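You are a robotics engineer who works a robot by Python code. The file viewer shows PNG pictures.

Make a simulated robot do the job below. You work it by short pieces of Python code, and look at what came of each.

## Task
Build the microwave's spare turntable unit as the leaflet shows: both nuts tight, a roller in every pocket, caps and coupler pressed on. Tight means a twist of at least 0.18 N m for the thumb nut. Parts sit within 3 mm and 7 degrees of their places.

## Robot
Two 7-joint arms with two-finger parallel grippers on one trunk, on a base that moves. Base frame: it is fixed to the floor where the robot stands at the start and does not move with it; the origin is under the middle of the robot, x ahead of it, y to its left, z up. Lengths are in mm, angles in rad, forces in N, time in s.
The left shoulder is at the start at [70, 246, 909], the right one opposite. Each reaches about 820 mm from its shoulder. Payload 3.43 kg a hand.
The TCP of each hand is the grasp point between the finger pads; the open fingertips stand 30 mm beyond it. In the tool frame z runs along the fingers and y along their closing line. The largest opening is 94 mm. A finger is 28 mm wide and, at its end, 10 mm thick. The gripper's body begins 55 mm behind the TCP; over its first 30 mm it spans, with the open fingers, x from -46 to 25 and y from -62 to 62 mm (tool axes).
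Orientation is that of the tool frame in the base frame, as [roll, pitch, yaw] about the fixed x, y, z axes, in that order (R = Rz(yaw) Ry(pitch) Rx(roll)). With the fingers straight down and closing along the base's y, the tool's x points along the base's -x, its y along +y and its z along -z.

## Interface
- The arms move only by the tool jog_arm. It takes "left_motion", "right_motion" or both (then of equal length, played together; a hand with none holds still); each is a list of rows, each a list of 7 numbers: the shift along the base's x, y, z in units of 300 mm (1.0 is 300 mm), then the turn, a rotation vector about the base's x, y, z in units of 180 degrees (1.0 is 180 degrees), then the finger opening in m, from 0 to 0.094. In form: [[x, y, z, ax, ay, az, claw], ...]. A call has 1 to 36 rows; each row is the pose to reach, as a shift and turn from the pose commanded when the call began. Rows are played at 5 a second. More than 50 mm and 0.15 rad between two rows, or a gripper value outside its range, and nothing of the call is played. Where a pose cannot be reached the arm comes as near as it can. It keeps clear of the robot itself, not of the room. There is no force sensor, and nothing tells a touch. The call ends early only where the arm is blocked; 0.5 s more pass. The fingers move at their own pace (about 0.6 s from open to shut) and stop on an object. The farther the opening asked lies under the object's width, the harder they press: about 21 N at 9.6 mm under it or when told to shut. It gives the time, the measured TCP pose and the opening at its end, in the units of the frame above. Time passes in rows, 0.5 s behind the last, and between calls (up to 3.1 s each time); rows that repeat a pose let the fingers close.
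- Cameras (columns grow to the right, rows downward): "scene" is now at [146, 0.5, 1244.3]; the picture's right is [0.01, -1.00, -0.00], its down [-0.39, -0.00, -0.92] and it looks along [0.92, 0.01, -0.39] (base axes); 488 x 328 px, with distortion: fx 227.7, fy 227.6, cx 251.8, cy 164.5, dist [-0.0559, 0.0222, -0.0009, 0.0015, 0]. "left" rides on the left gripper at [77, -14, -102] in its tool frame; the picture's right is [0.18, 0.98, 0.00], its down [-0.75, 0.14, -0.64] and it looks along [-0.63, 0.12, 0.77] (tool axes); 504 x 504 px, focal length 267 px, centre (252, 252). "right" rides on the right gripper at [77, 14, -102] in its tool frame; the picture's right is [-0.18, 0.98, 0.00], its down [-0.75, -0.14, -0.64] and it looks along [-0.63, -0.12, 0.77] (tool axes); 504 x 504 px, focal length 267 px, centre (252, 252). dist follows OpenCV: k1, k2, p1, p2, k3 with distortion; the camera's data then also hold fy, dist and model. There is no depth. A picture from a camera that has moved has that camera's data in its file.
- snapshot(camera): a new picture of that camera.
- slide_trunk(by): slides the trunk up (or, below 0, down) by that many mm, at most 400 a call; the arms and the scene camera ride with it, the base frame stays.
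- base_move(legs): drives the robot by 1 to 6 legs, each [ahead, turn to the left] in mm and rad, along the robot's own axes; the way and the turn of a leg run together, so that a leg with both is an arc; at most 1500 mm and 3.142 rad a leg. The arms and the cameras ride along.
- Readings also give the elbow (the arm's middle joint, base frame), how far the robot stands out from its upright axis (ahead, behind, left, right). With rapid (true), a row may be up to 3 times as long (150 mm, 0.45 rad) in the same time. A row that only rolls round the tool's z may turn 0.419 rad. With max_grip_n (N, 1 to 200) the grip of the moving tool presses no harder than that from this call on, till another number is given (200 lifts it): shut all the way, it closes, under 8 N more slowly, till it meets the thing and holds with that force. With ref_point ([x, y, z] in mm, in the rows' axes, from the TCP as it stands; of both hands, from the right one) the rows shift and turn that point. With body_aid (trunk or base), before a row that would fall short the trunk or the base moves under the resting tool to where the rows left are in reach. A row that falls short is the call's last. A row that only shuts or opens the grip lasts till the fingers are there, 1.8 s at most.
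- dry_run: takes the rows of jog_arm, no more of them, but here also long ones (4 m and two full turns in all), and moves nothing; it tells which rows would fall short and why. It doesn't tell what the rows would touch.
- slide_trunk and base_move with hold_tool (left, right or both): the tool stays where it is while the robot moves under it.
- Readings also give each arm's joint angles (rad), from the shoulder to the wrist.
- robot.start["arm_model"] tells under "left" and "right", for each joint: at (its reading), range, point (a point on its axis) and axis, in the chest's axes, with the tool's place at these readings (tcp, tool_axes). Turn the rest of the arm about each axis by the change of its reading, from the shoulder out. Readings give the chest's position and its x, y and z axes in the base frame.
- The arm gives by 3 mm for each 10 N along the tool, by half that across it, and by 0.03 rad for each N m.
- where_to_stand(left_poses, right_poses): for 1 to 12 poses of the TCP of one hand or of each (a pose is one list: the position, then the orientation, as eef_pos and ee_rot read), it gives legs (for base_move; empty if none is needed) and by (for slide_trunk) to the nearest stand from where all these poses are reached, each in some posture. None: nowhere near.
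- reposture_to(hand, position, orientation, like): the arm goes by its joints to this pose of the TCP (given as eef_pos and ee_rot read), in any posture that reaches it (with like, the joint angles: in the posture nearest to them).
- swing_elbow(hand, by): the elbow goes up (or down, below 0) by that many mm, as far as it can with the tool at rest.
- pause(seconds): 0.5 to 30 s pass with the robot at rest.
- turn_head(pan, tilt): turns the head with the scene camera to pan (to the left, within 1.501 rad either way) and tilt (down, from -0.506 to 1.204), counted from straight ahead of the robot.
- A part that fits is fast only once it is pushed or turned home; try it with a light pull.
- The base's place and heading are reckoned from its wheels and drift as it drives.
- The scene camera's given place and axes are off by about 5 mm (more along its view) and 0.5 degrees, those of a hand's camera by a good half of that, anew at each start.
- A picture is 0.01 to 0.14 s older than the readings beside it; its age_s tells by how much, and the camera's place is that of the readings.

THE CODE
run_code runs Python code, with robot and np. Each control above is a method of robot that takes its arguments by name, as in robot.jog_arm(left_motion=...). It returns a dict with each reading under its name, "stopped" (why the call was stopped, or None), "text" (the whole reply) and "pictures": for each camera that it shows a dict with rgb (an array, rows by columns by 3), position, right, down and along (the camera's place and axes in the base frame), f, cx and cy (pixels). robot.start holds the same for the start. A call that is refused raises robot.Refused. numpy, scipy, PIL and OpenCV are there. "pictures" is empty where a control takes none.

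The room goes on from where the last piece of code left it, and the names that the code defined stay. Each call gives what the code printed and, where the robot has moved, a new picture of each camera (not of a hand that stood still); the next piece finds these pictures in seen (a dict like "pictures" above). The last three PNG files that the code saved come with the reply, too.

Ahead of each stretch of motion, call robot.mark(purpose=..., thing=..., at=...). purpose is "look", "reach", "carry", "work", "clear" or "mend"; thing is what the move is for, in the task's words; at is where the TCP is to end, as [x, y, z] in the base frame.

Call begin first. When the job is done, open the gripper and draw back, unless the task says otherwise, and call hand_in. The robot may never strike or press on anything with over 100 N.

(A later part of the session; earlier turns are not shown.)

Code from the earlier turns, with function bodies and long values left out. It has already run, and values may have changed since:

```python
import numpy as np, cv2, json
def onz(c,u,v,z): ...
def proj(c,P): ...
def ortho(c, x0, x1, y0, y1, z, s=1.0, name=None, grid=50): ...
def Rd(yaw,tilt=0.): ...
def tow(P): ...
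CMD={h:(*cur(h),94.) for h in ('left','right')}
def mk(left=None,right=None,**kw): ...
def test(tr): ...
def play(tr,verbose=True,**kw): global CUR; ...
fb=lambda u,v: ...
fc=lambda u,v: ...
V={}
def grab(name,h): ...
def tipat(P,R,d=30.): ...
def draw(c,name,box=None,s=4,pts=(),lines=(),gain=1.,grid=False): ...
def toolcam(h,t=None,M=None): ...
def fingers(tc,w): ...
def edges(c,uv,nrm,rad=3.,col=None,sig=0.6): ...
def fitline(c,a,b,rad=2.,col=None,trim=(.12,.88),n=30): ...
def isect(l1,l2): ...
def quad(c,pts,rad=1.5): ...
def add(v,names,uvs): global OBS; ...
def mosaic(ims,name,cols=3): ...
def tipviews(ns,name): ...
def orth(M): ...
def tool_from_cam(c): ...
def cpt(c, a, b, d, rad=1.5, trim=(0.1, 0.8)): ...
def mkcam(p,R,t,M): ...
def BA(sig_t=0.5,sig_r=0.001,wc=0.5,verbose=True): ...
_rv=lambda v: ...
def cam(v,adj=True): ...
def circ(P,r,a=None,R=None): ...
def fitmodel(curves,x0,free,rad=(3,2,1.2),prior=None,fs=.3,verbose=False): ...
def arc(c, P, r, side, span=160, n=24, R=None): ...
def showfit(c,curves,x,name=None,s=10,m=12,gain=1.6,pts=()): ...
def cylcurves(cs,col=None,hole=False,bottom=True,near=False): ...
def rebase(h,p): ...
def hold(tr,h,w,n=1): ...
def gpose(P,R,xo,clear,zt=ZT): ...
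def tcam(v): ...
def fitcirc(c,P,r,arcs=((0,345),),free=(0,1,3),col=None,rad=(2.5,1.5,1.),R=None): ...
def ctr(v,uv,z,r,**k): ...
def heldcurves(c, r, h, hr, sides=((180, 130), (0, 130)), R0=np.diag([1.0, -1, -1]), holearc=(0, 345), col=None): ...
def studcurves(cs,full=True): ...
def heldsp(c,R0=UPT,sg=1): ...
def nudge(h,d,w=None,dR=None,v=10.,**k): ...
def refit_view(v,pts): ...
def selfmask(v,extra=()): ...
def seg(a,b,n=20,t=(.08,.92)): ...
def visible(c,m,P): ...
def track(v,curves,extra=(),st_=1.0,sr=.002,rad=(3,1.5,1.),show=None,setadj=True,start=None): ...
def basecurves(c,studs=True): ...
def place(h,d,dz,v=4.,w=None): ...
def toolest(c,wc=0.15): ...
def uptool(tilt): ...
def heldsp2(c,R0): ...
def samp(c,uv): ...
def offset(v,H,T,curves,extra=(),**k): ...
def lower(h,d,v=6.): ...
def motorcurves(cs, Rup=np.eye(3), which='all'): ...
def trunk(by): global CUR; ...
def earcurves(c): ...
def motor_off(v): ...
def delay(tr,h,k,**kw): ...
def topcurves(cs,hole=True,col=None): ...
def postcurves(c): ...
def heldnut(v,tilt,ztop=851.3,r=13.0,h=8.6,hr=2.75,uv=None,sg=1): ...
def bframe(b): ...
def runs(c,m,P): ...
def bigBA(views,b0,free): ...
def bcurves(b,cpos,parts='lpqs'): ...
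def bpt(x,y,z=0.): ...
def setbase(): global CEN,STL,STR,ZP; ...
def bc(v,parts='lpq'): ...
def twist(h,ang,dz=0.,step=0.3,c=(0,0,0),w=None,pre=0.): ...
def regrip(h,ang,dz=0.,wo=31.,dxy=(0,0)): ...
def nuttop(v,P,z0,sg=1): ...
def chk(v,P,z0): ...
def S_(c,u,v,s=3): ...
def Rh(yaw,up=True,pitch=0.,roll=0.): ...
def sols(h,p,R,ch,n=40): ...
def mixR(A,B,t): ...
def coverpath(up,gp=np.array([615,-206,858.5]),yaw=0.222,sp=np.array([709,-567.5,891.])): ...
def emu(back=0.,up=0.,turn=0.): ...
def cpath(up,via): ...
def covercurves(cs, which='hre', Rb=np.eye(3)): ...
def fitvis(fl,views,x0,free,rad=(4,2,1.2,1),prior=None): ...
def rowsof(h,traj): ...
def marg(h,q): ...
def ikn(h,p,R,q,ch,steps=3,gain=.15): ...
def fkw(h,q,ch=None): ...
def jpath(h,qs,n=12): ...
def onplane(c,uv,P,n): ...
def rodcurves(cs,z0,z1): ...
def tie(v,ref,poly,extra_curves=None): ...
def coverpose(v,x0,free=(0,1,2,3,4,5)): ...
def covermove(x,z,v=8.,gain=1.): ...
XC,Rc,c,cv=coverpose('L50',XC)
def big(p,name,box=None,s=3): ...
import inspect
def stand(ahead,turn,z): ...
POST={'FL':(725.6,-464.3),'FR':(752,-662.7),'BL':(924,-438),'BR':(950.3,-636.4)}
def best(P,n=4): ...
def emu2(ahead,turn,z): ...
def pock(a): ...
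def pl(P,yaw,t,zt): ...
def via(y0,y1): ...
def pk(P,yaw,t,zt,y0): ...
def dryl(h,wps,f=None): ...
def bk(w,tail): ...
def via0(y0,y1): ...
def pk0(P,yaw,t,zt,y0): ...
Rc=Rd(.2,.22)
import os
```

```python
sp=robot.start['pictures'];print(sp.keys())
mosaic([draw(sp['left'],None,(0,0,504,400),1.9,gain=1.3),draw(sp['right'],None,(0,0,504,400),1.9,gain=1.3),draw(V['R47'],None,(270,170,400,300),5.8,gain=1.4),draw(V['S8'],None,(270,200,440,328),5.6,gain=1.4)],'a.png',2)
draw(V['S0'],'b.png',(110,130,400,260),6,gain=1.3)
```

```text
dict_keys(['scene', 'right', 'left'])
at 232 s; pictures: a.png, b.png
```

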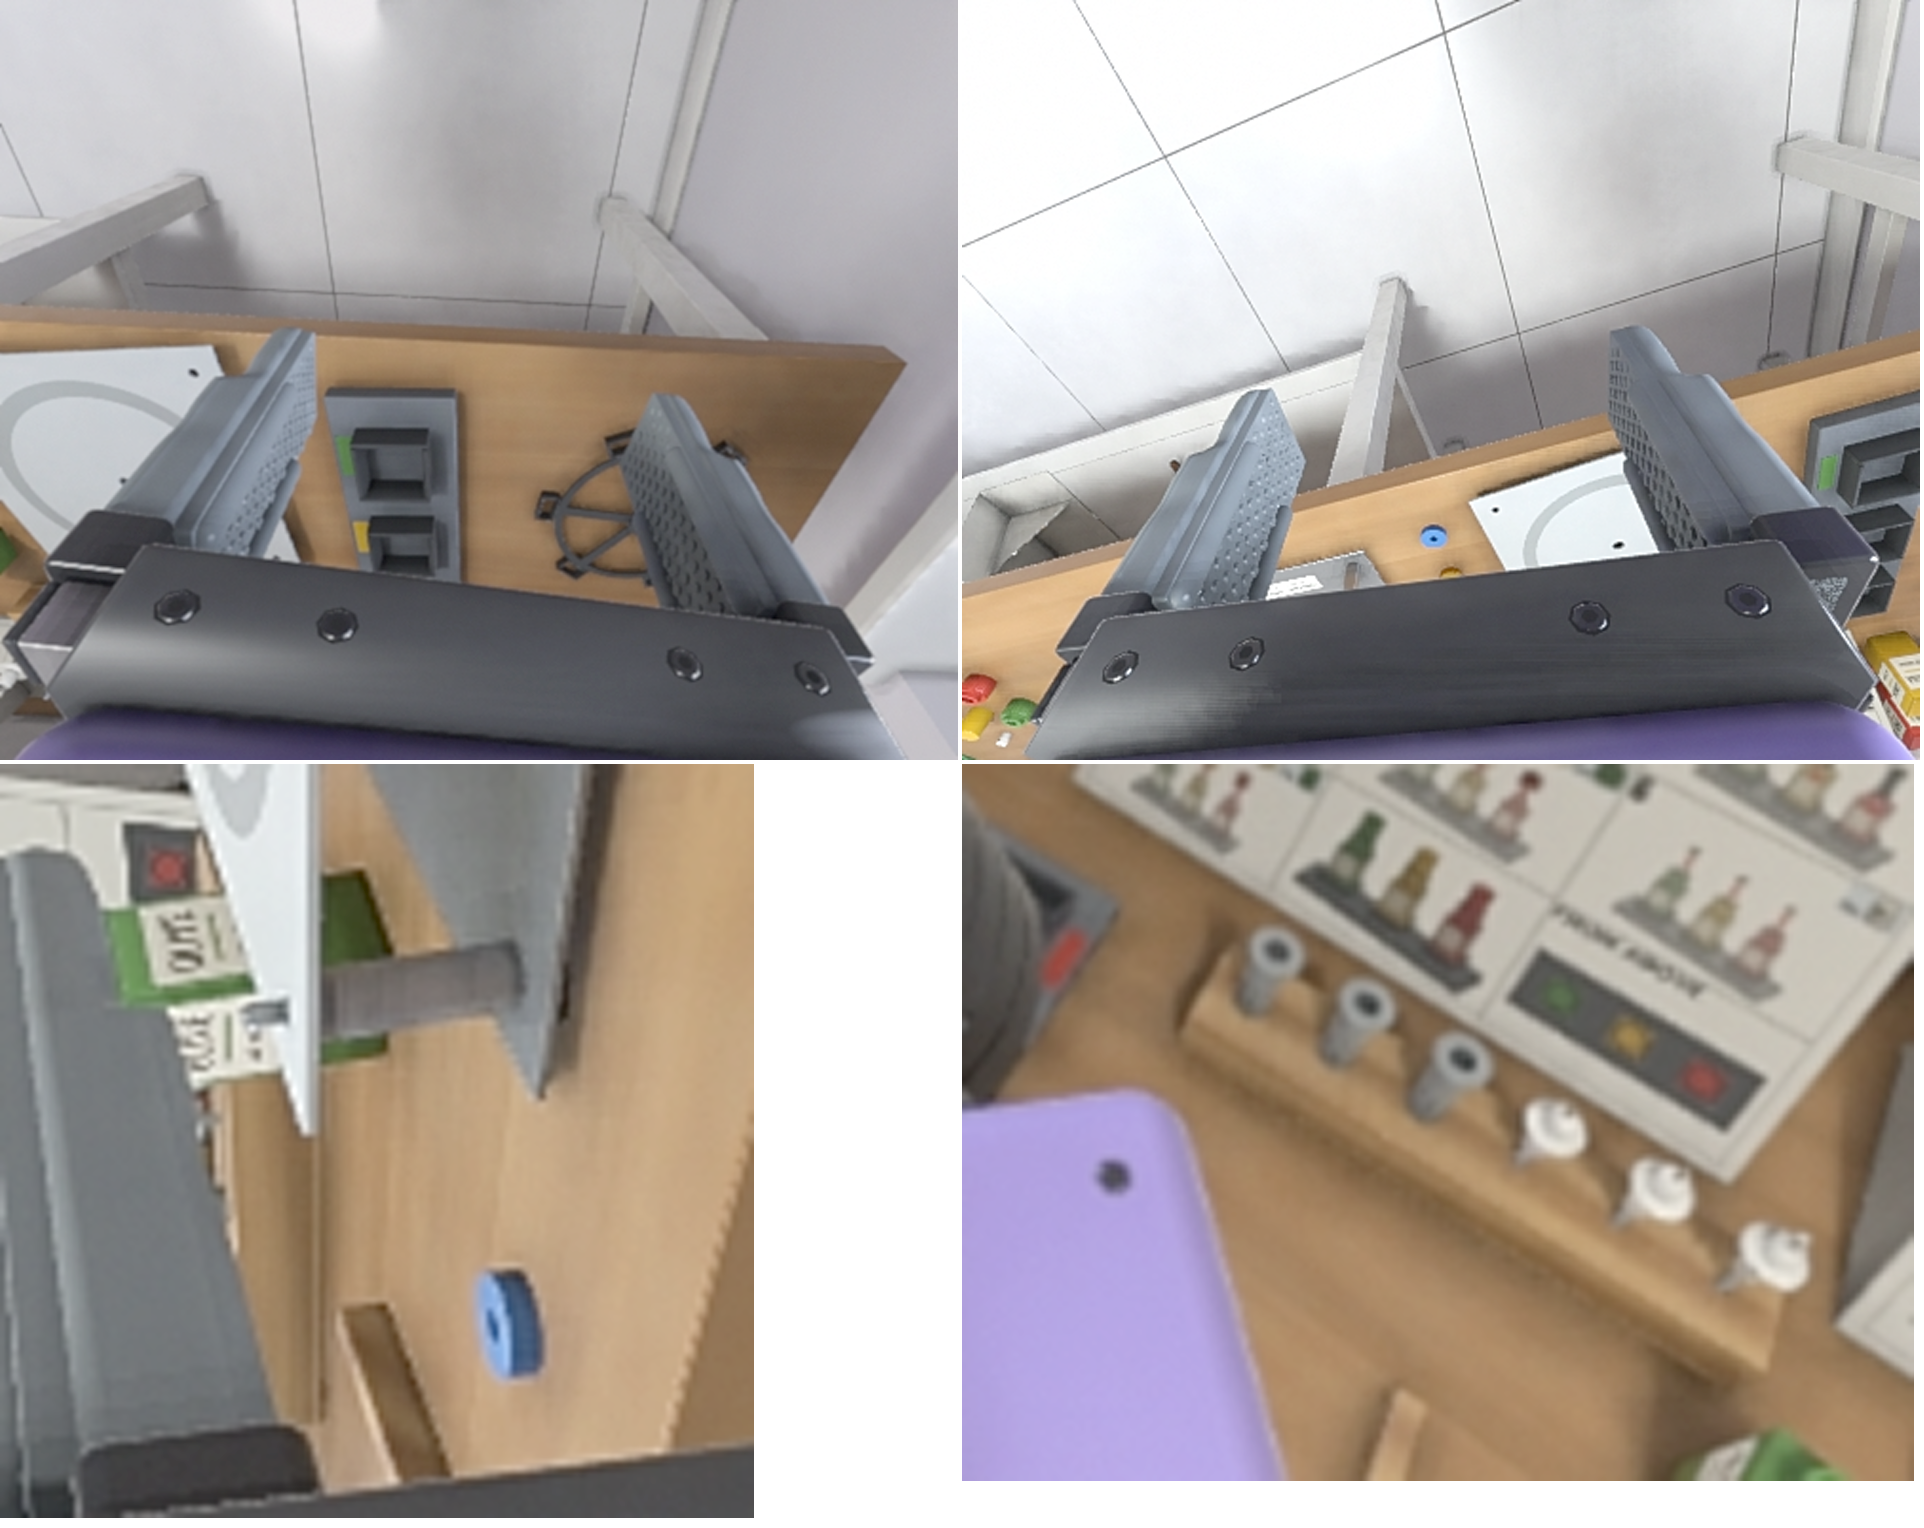

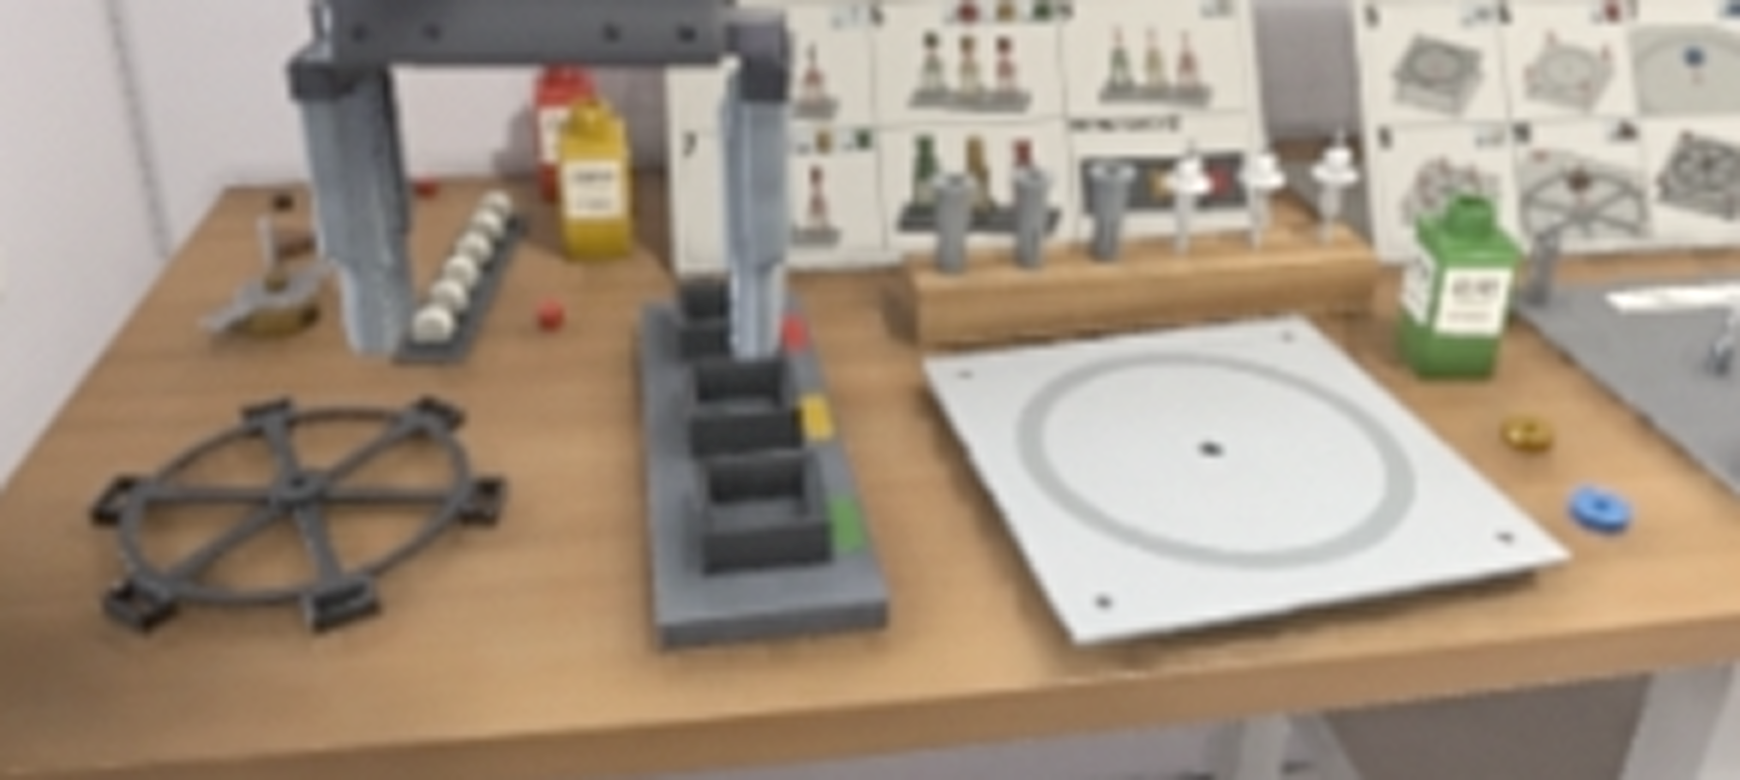

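```python
c=cam('L52');ims=[]
for P in ((1115,332.4),(1061,344.3)):
    cv=cylcurves([c],near=True);x,_=fitmodel(cv,[*P,853,8,13],[0,1,3,4],verbose=True);print(x);ims.append(showfit(c,cv,x,None,14))
cs=[cam(k) for k in ('L52','L22','L23','L3')]
cv=cylcurves(cs,near=True);x,_=fitmodel(cv,[1061,344.3,853,8,13],[0,1,2,3,4],verbose=True);print('multi',x)
cv=cylcurves(cs,near=True);x,_=fitmodel(cv,[1115,332.4,853,8,13],[0,1,2,3,4],verbose=True);print('multi',x)
mosaic(ims,'a.png',2)
```

```text
rms 0.085 med 0.073
[1115.334  332.825  853.       7.9     12.834]
rms 0.127 med 0.074
[1061.173  344.493  853.       7.889   12.85 ]
rms 0.265 med 0.132
multi [1060.946  344.422  853.704    7.802   13.116]
rms 0.215 med 0.132
multi [1115.044  332.709  853.411    7.895   13.013]
at 232 s; pictures: a.png
```

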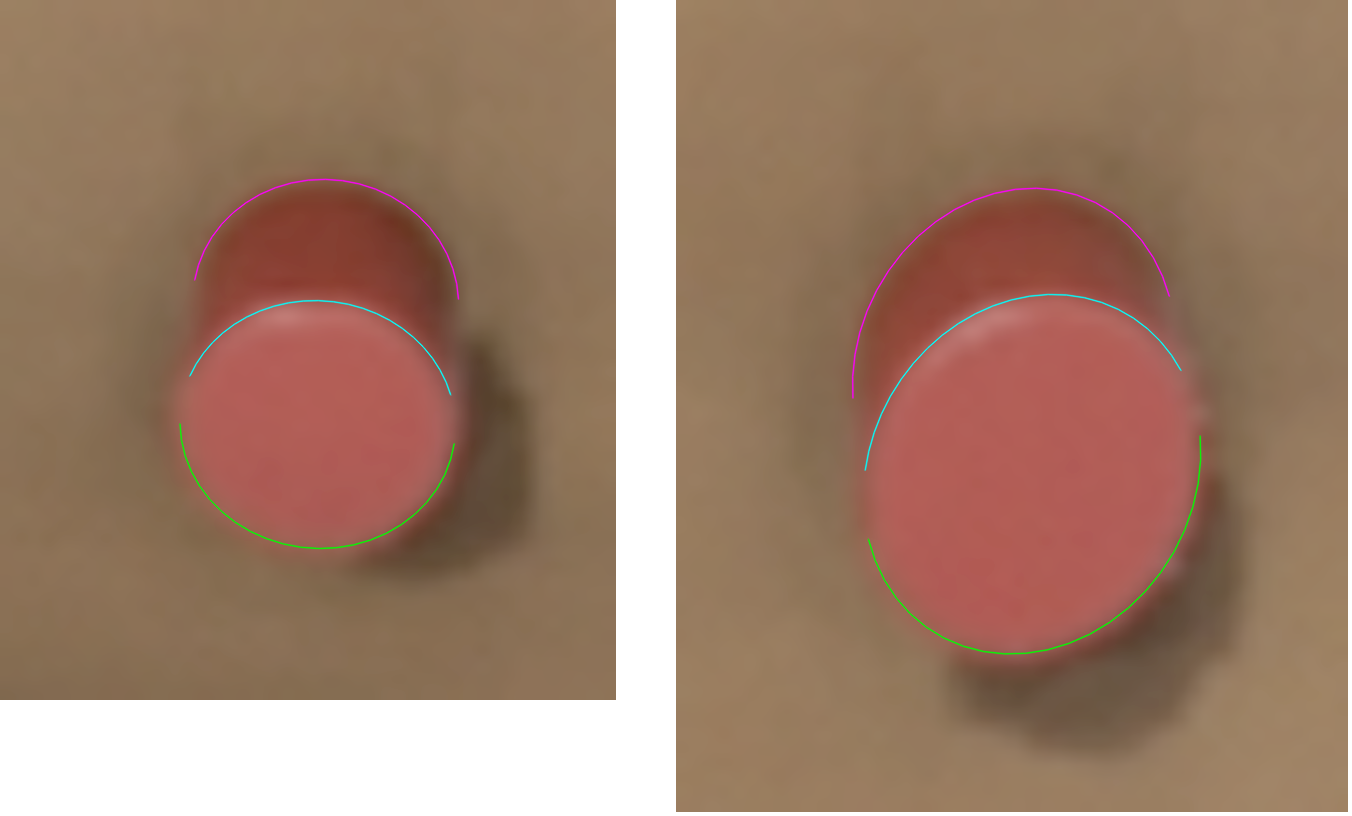

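```python
C3=np.array([1115.2,332.8]);pg=gpose(C3,Rc,5,2.,840.3)+[.6,0,-.5];print(pg)
tr=mk(left=[(pg+[-2,0,28],Rc,32,30),(pg,Rc,30,12)]);print(test(tr))
robot.mark(purpose='reach',thing='red cap',at=[float(x) for x in pg])
play(tr);grab('L53','left')
c=cam('L53');cv=cylcurves([c],near=True);x,_=fitmodel(cv,[*C3,853.3,7.9,13],[0,1,3,4],verbose=True);print(x)
p,R=toolest(V['L53']);print('in tool',R.T@(x[:3]-p),'low corner',(p+R@[14,0,30])[2])
showfit(c,cv,x,'a.png',8,50)
```

```text
[1114.166  332.469  874.132]
(7, 'every row is in reach')
left pos [1114.7  332.9  874.8] err [0.5 0.4 0.7] rot err [ 0.002  0.004 -0.002] w 30.1 q [2.274, 1.819, 0.452, 0.911, -1.143, -1.073, 0.29] elbow [781.4, 236.3, 1196.7] chest z 1255.9 t 233.6
rms 0.167 med 0.127
[1115.43   332.416  853.3      8.01    12.789]
in tool [ 3.649 -0.471 21.089] low corner 842.3767711191355
at 234 s; pictures: scene, left, a.png
```

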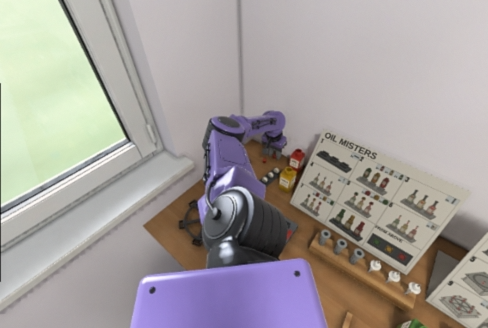

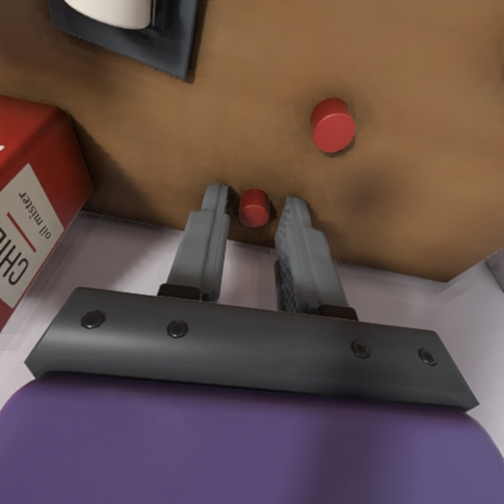

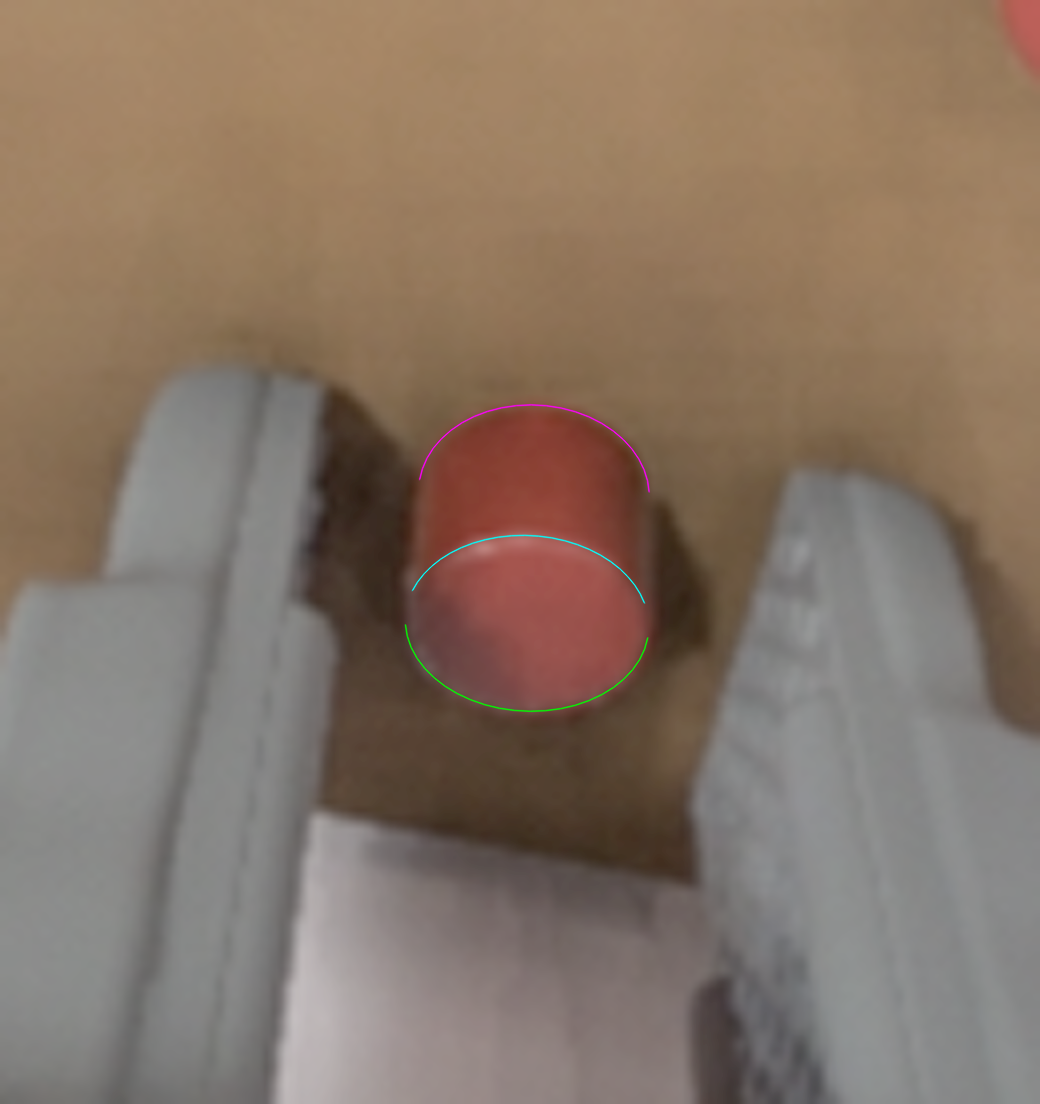

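```python
p,R,w=CMD['left'];play({'left':[(p,R,0)]});grab('L54','left')
c=cam('L54');cv=cylcurves([c],near=True);x,_=fitmodel(cv,[*C3,853.3,7.9,13],[0,1,3,4],verbose=True);print(x)
p,R=toolest(V['L54']);print('in tool',R.T@(x[:3]-p),'low corner',(p+R@[14,0,30])[2])
showfit(c,cv,x,'a.png',8,50)
robot.mark(purpose='look',thing='fourth red cap',at=[float(x) for x in CMD['left'][0]])
CUR=dict(robot.turn_head(pan=.35,tilt=.95));grab('S9','scene');draw(V['S9'],'b.png',None,3.5,gain=1.2)
```

```text
left pos [1114.8  332.9  874.6] err [0.6 0.4 0.5] rot err [ 0.002  0.004 -0.002] w 15.0 q [2.276, 1.819, 0.449, 0.911, -1.141, -1.073, 0.288] elbow [780.3, 235.0, 1195.8] chest z 1255.8 t 234.2
rms 0.287 med 0.061
[1115.172  332.727  853.3      7.681   12.733]
in tool [ 3.883 -0.109 20.815] low corner 842.1592829615417
at 236 s; pictures: scene, left, a.png, b.png
```

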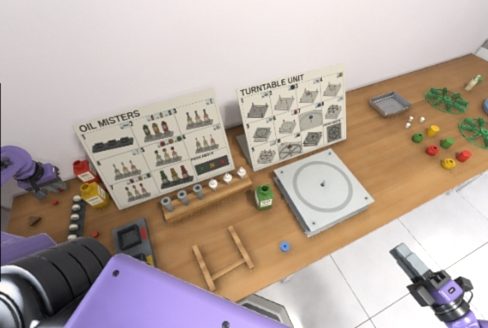

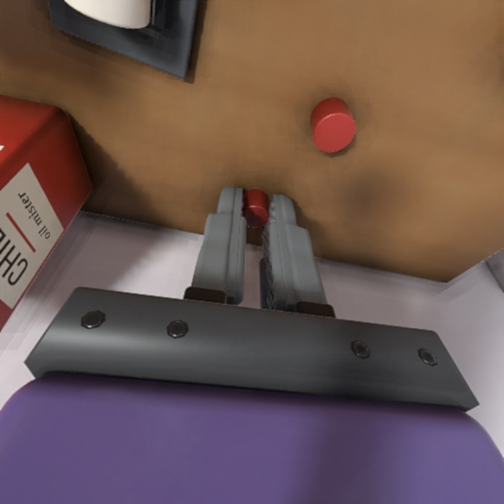

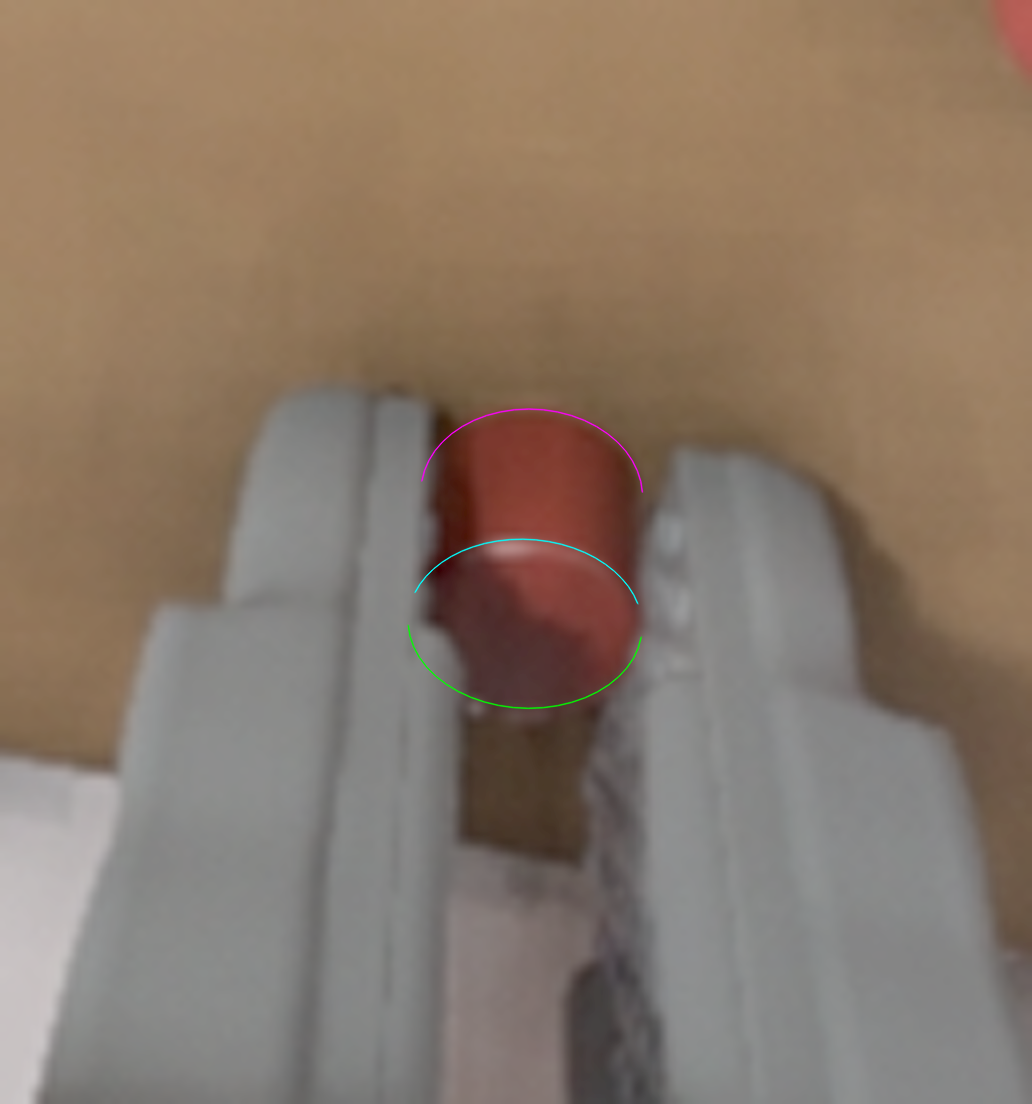

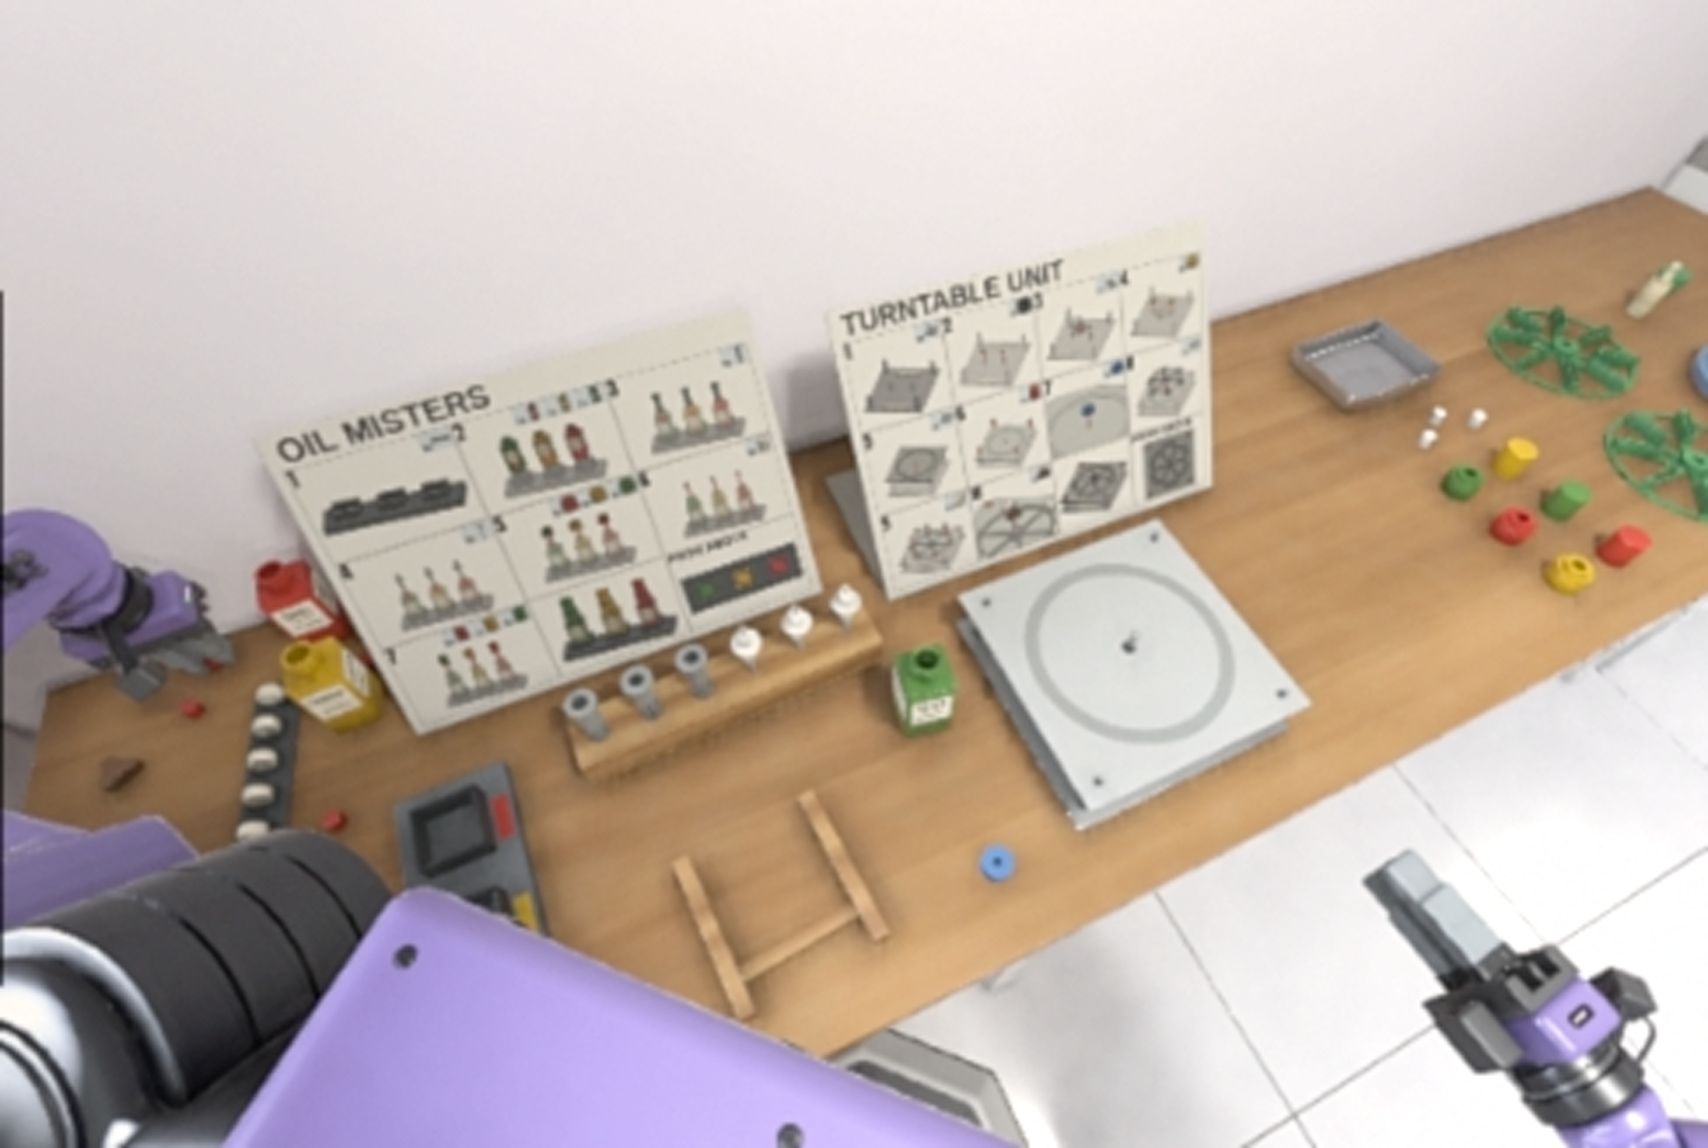

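```python
c=V['S9']
print(onz(c,104.5,188.5,847),onz(c,104.5,188.5,841))
cl=cam('L52');cor=[onz(cl,*uv,840.5) for uv in ((73,68),(140,85),(147,140))];print(np.round(cor))
mosaic([draw(c,None,(65,150,130,215),13,gain=1.4),draw(c,None,(65,150,130,215),13,gain=1.4,pts=[proj(c,np.array(cor))]),ortho(cl,1020,1170,100,300,841,4.2),ortho(cam('L6'),1020,1170,100,300,841,4.2)],'a.png',2)
```

```text
[1071.123  175.239  847.   ] [1075.698  178.583  841.   ]
[[1110.  198.  840.]
 [1103.  241.  840.]
 [1144.  249.  840.]]
at 236 s; pictures: a.png
```

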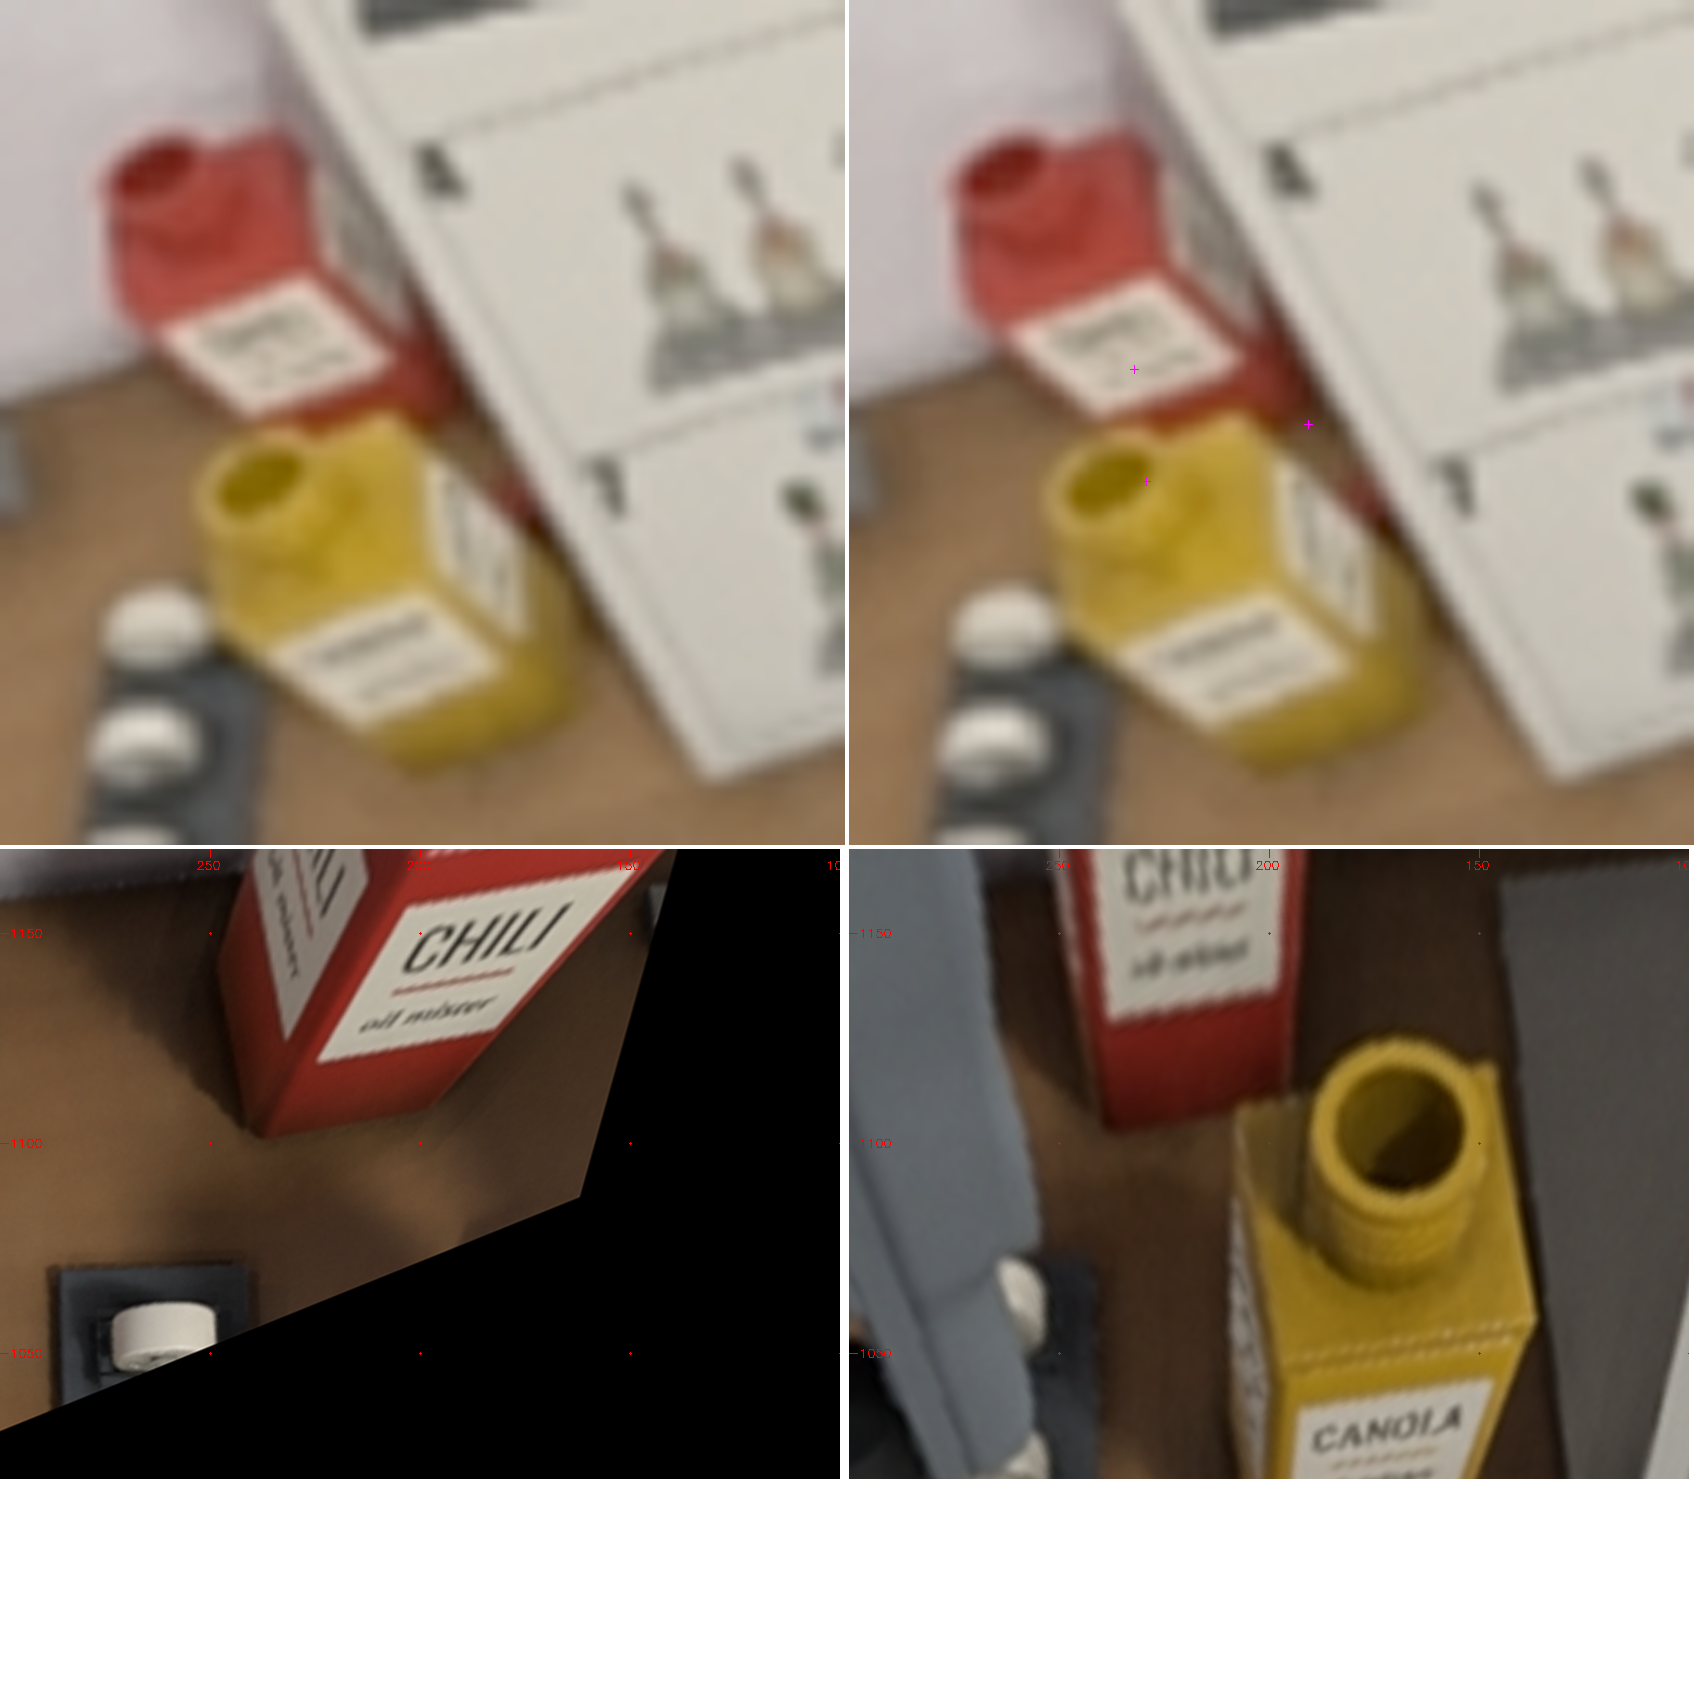

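```python
HC=np.array([3.85,-0.1,20.9])   # held cap: centre of top in tool frame
p,R,w=CMD['left']
wl=[(p+[-4,-1,30],R,0,25),((1085,322,975),Rd(.05,.18),0),((1066,262,1040),Rd(-1.1,.08),0)]
tr=mk(left=wl);print(test(tr))
print(dryl('left',[(a[0],a[1]) for a in wl]+[((1000,160,1055),Rd(-1.,.05)),((965,0,1060),Rd(-1.,0)),((915,-270,1050),Rd(-1.,.1))]+pl(POST['BL'],-.95,.22,897)))
for p_,R_,_ in tr['left']:
    Q=np.array([p_+R_@[x,y,z] for x in(-46,35) for y in(-65,65) for z in(-55,-140)]);print(p_.round(),round(max(tow(q)[0] for q in Q)),end=' | ')
```

```text
(14, 'every row is in reach')
every row is in reach
[1113.  332.  882.] 619 | [1109.  331.  901.] 614 | [1099.  327.  934.] 602 | [1089.  322.  964.] 598 | [1083.  316.  982.] 599 | [1081.  309.  989.] 603 | [1079.  302.  996.] 606 | [1077.  295. 1004.] 608 | [1074.  289. 1011.] 609 | [1072.  282. 1018.] 609 | [1070.  275. 1025.] 607 | [1068.  269. 1033.] 605 | [1067.  264. 1038.] 602 | [1066.  262. 1040.] 600 |
at 236 s; pictures: scene
```

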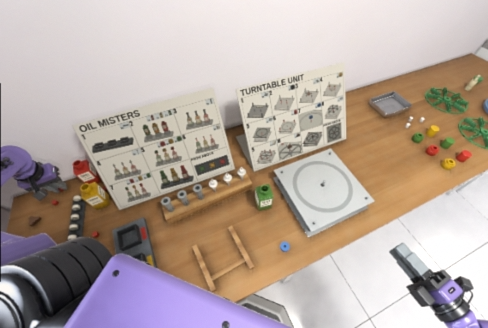

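```python
robot.mark(purpose='carry',thing='red cap',at=[920.,-433.,931.])
play(tr);grab('L55','left');grab('S10','scene')
draw(V['L55'],'a.png',(0,0,504,330),3.3,gain=1.5)
```

```text
left pos [1067.6  261.7 1041.7] err [ 1.6 -0.3  1.7] rot err [0.001 0.003 0.   ] w 15.1 q [1.984, 2.023, 1.306, 1.412, -1.047, -1.972, -0.394] elbow [727.9, 262.4, 1212.9] chest z 1255.6 t 239.2
at 239 s; pictures: scene, left, a.png
```

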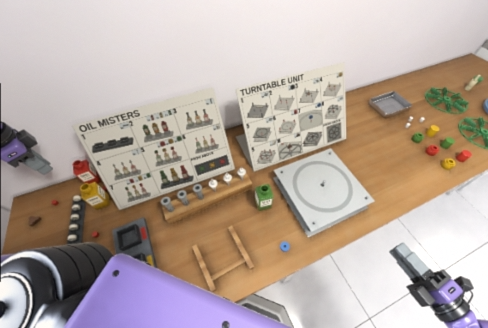

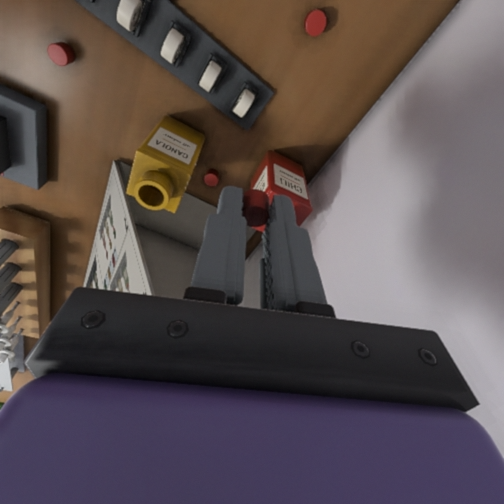

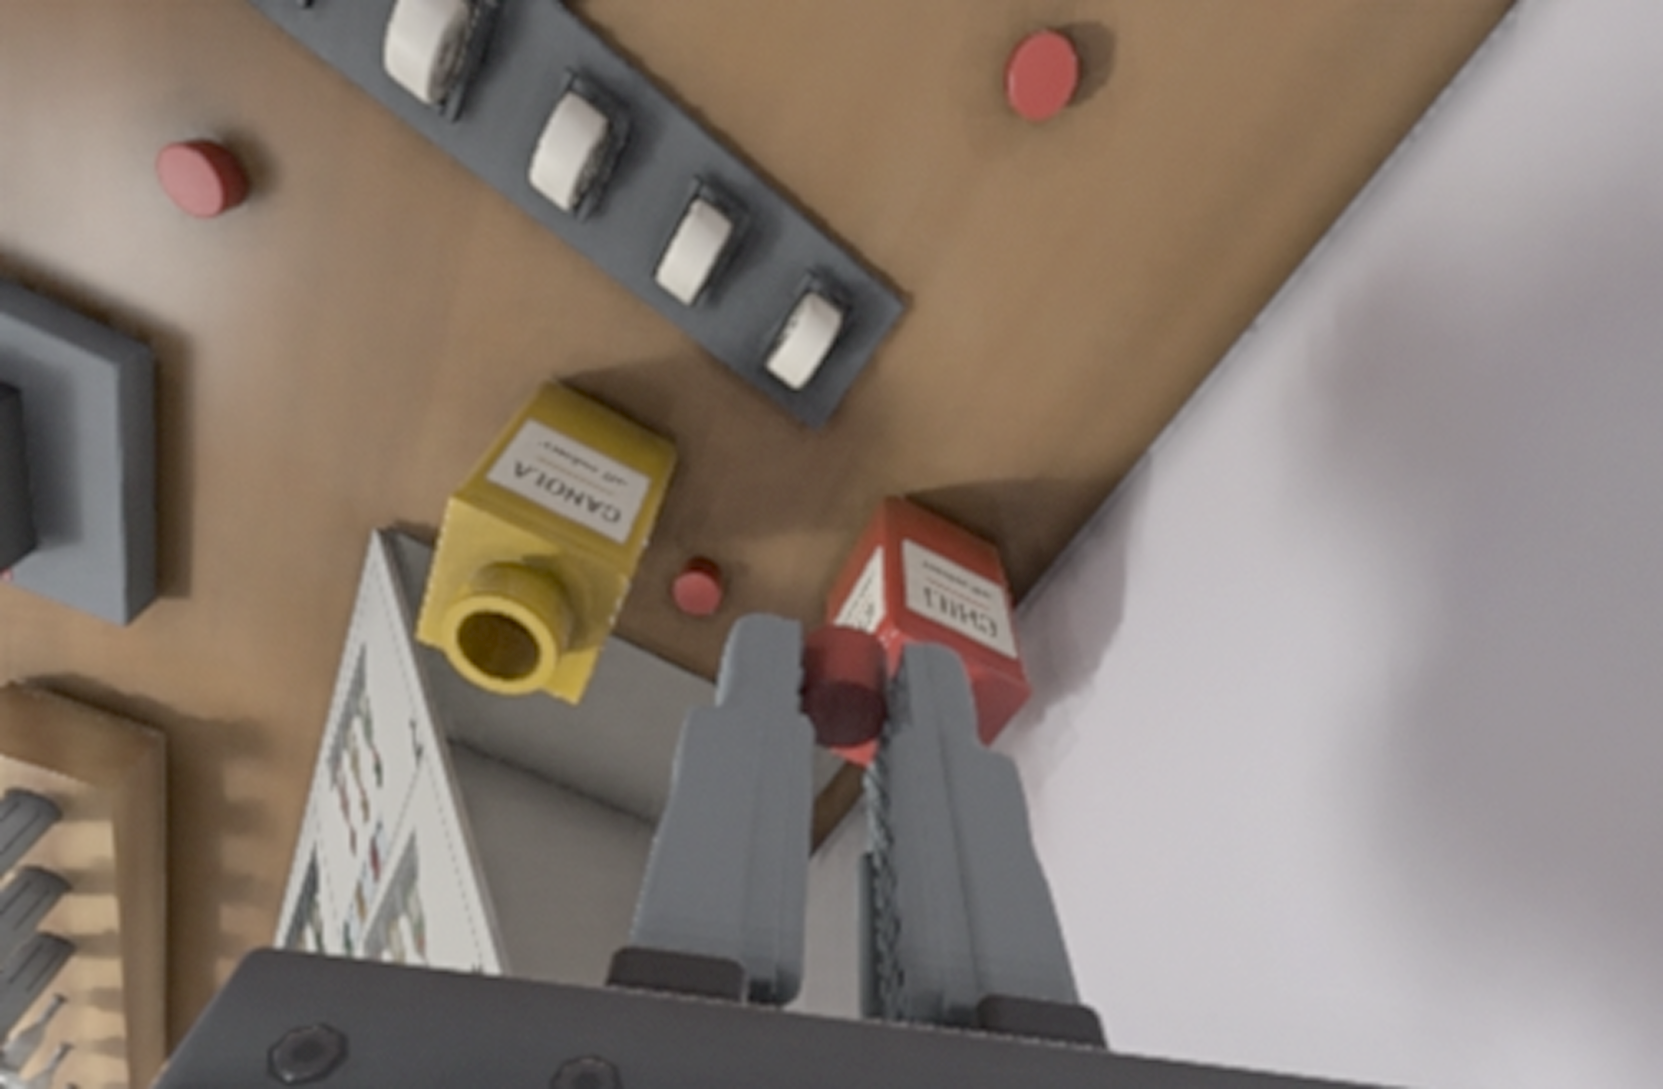

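```python
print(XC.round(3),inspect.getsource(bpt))
PIN={'FL':bpt(-100.05,100.05,0),'FR':bpt(-100.05,-100.05,0),'BL':bpt(100.05,100.05,0),'BR':bpt(100.05,-100.05,0)}
for k in PIN: PIN[k]=np.array([PIN[k][0],PIN[k][1],905.4])
print(PIN)
Rp=Rd(-.95,.22);ph=PIN['BL']+[0,0,13+10]-Rp@HC
wl=[((1000,160,1055),Rd(-1.05,.05),0),((965,0,1060),Rd(-1.,0),0),((915,-270,1045),Rd(-.97,.1),0),(ph+[-3,25,45],Rp,0),(ph,Rp,0,20)]
tr=mk(left=wl);print(test(tr),ph)
robot.mark(purpose='carry',thing='red cap',at=[float(x) for x in ph-[0,0,19]])
play(tr);grab('L56','left');grab('R48','right')
draw(V['L56'],'a.png',(0,0,504,330),3.3,gain=1.,lines=[proj(cam('L56'),circ(PIN['BL'],3))])
```

```text
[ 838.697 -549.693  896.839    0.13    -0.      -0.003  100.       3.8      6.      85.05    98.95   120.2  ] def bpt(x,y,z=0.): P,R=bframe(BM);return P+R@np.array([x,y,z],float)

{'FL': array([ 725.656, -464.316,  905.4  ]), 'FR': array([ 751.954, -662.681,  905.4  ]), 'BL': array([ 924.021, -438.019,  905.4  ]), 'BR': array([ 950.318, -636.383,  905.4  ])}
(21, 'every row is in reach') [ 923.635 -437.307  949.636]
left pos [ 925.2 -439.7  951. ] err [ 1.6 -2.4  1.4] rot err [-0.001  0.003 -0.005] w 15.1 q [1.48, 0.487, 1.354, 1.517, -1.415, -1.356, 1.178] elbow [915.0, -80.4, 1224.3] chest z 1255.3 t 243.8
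at 244 s; pictures: scene, left, a.png
```

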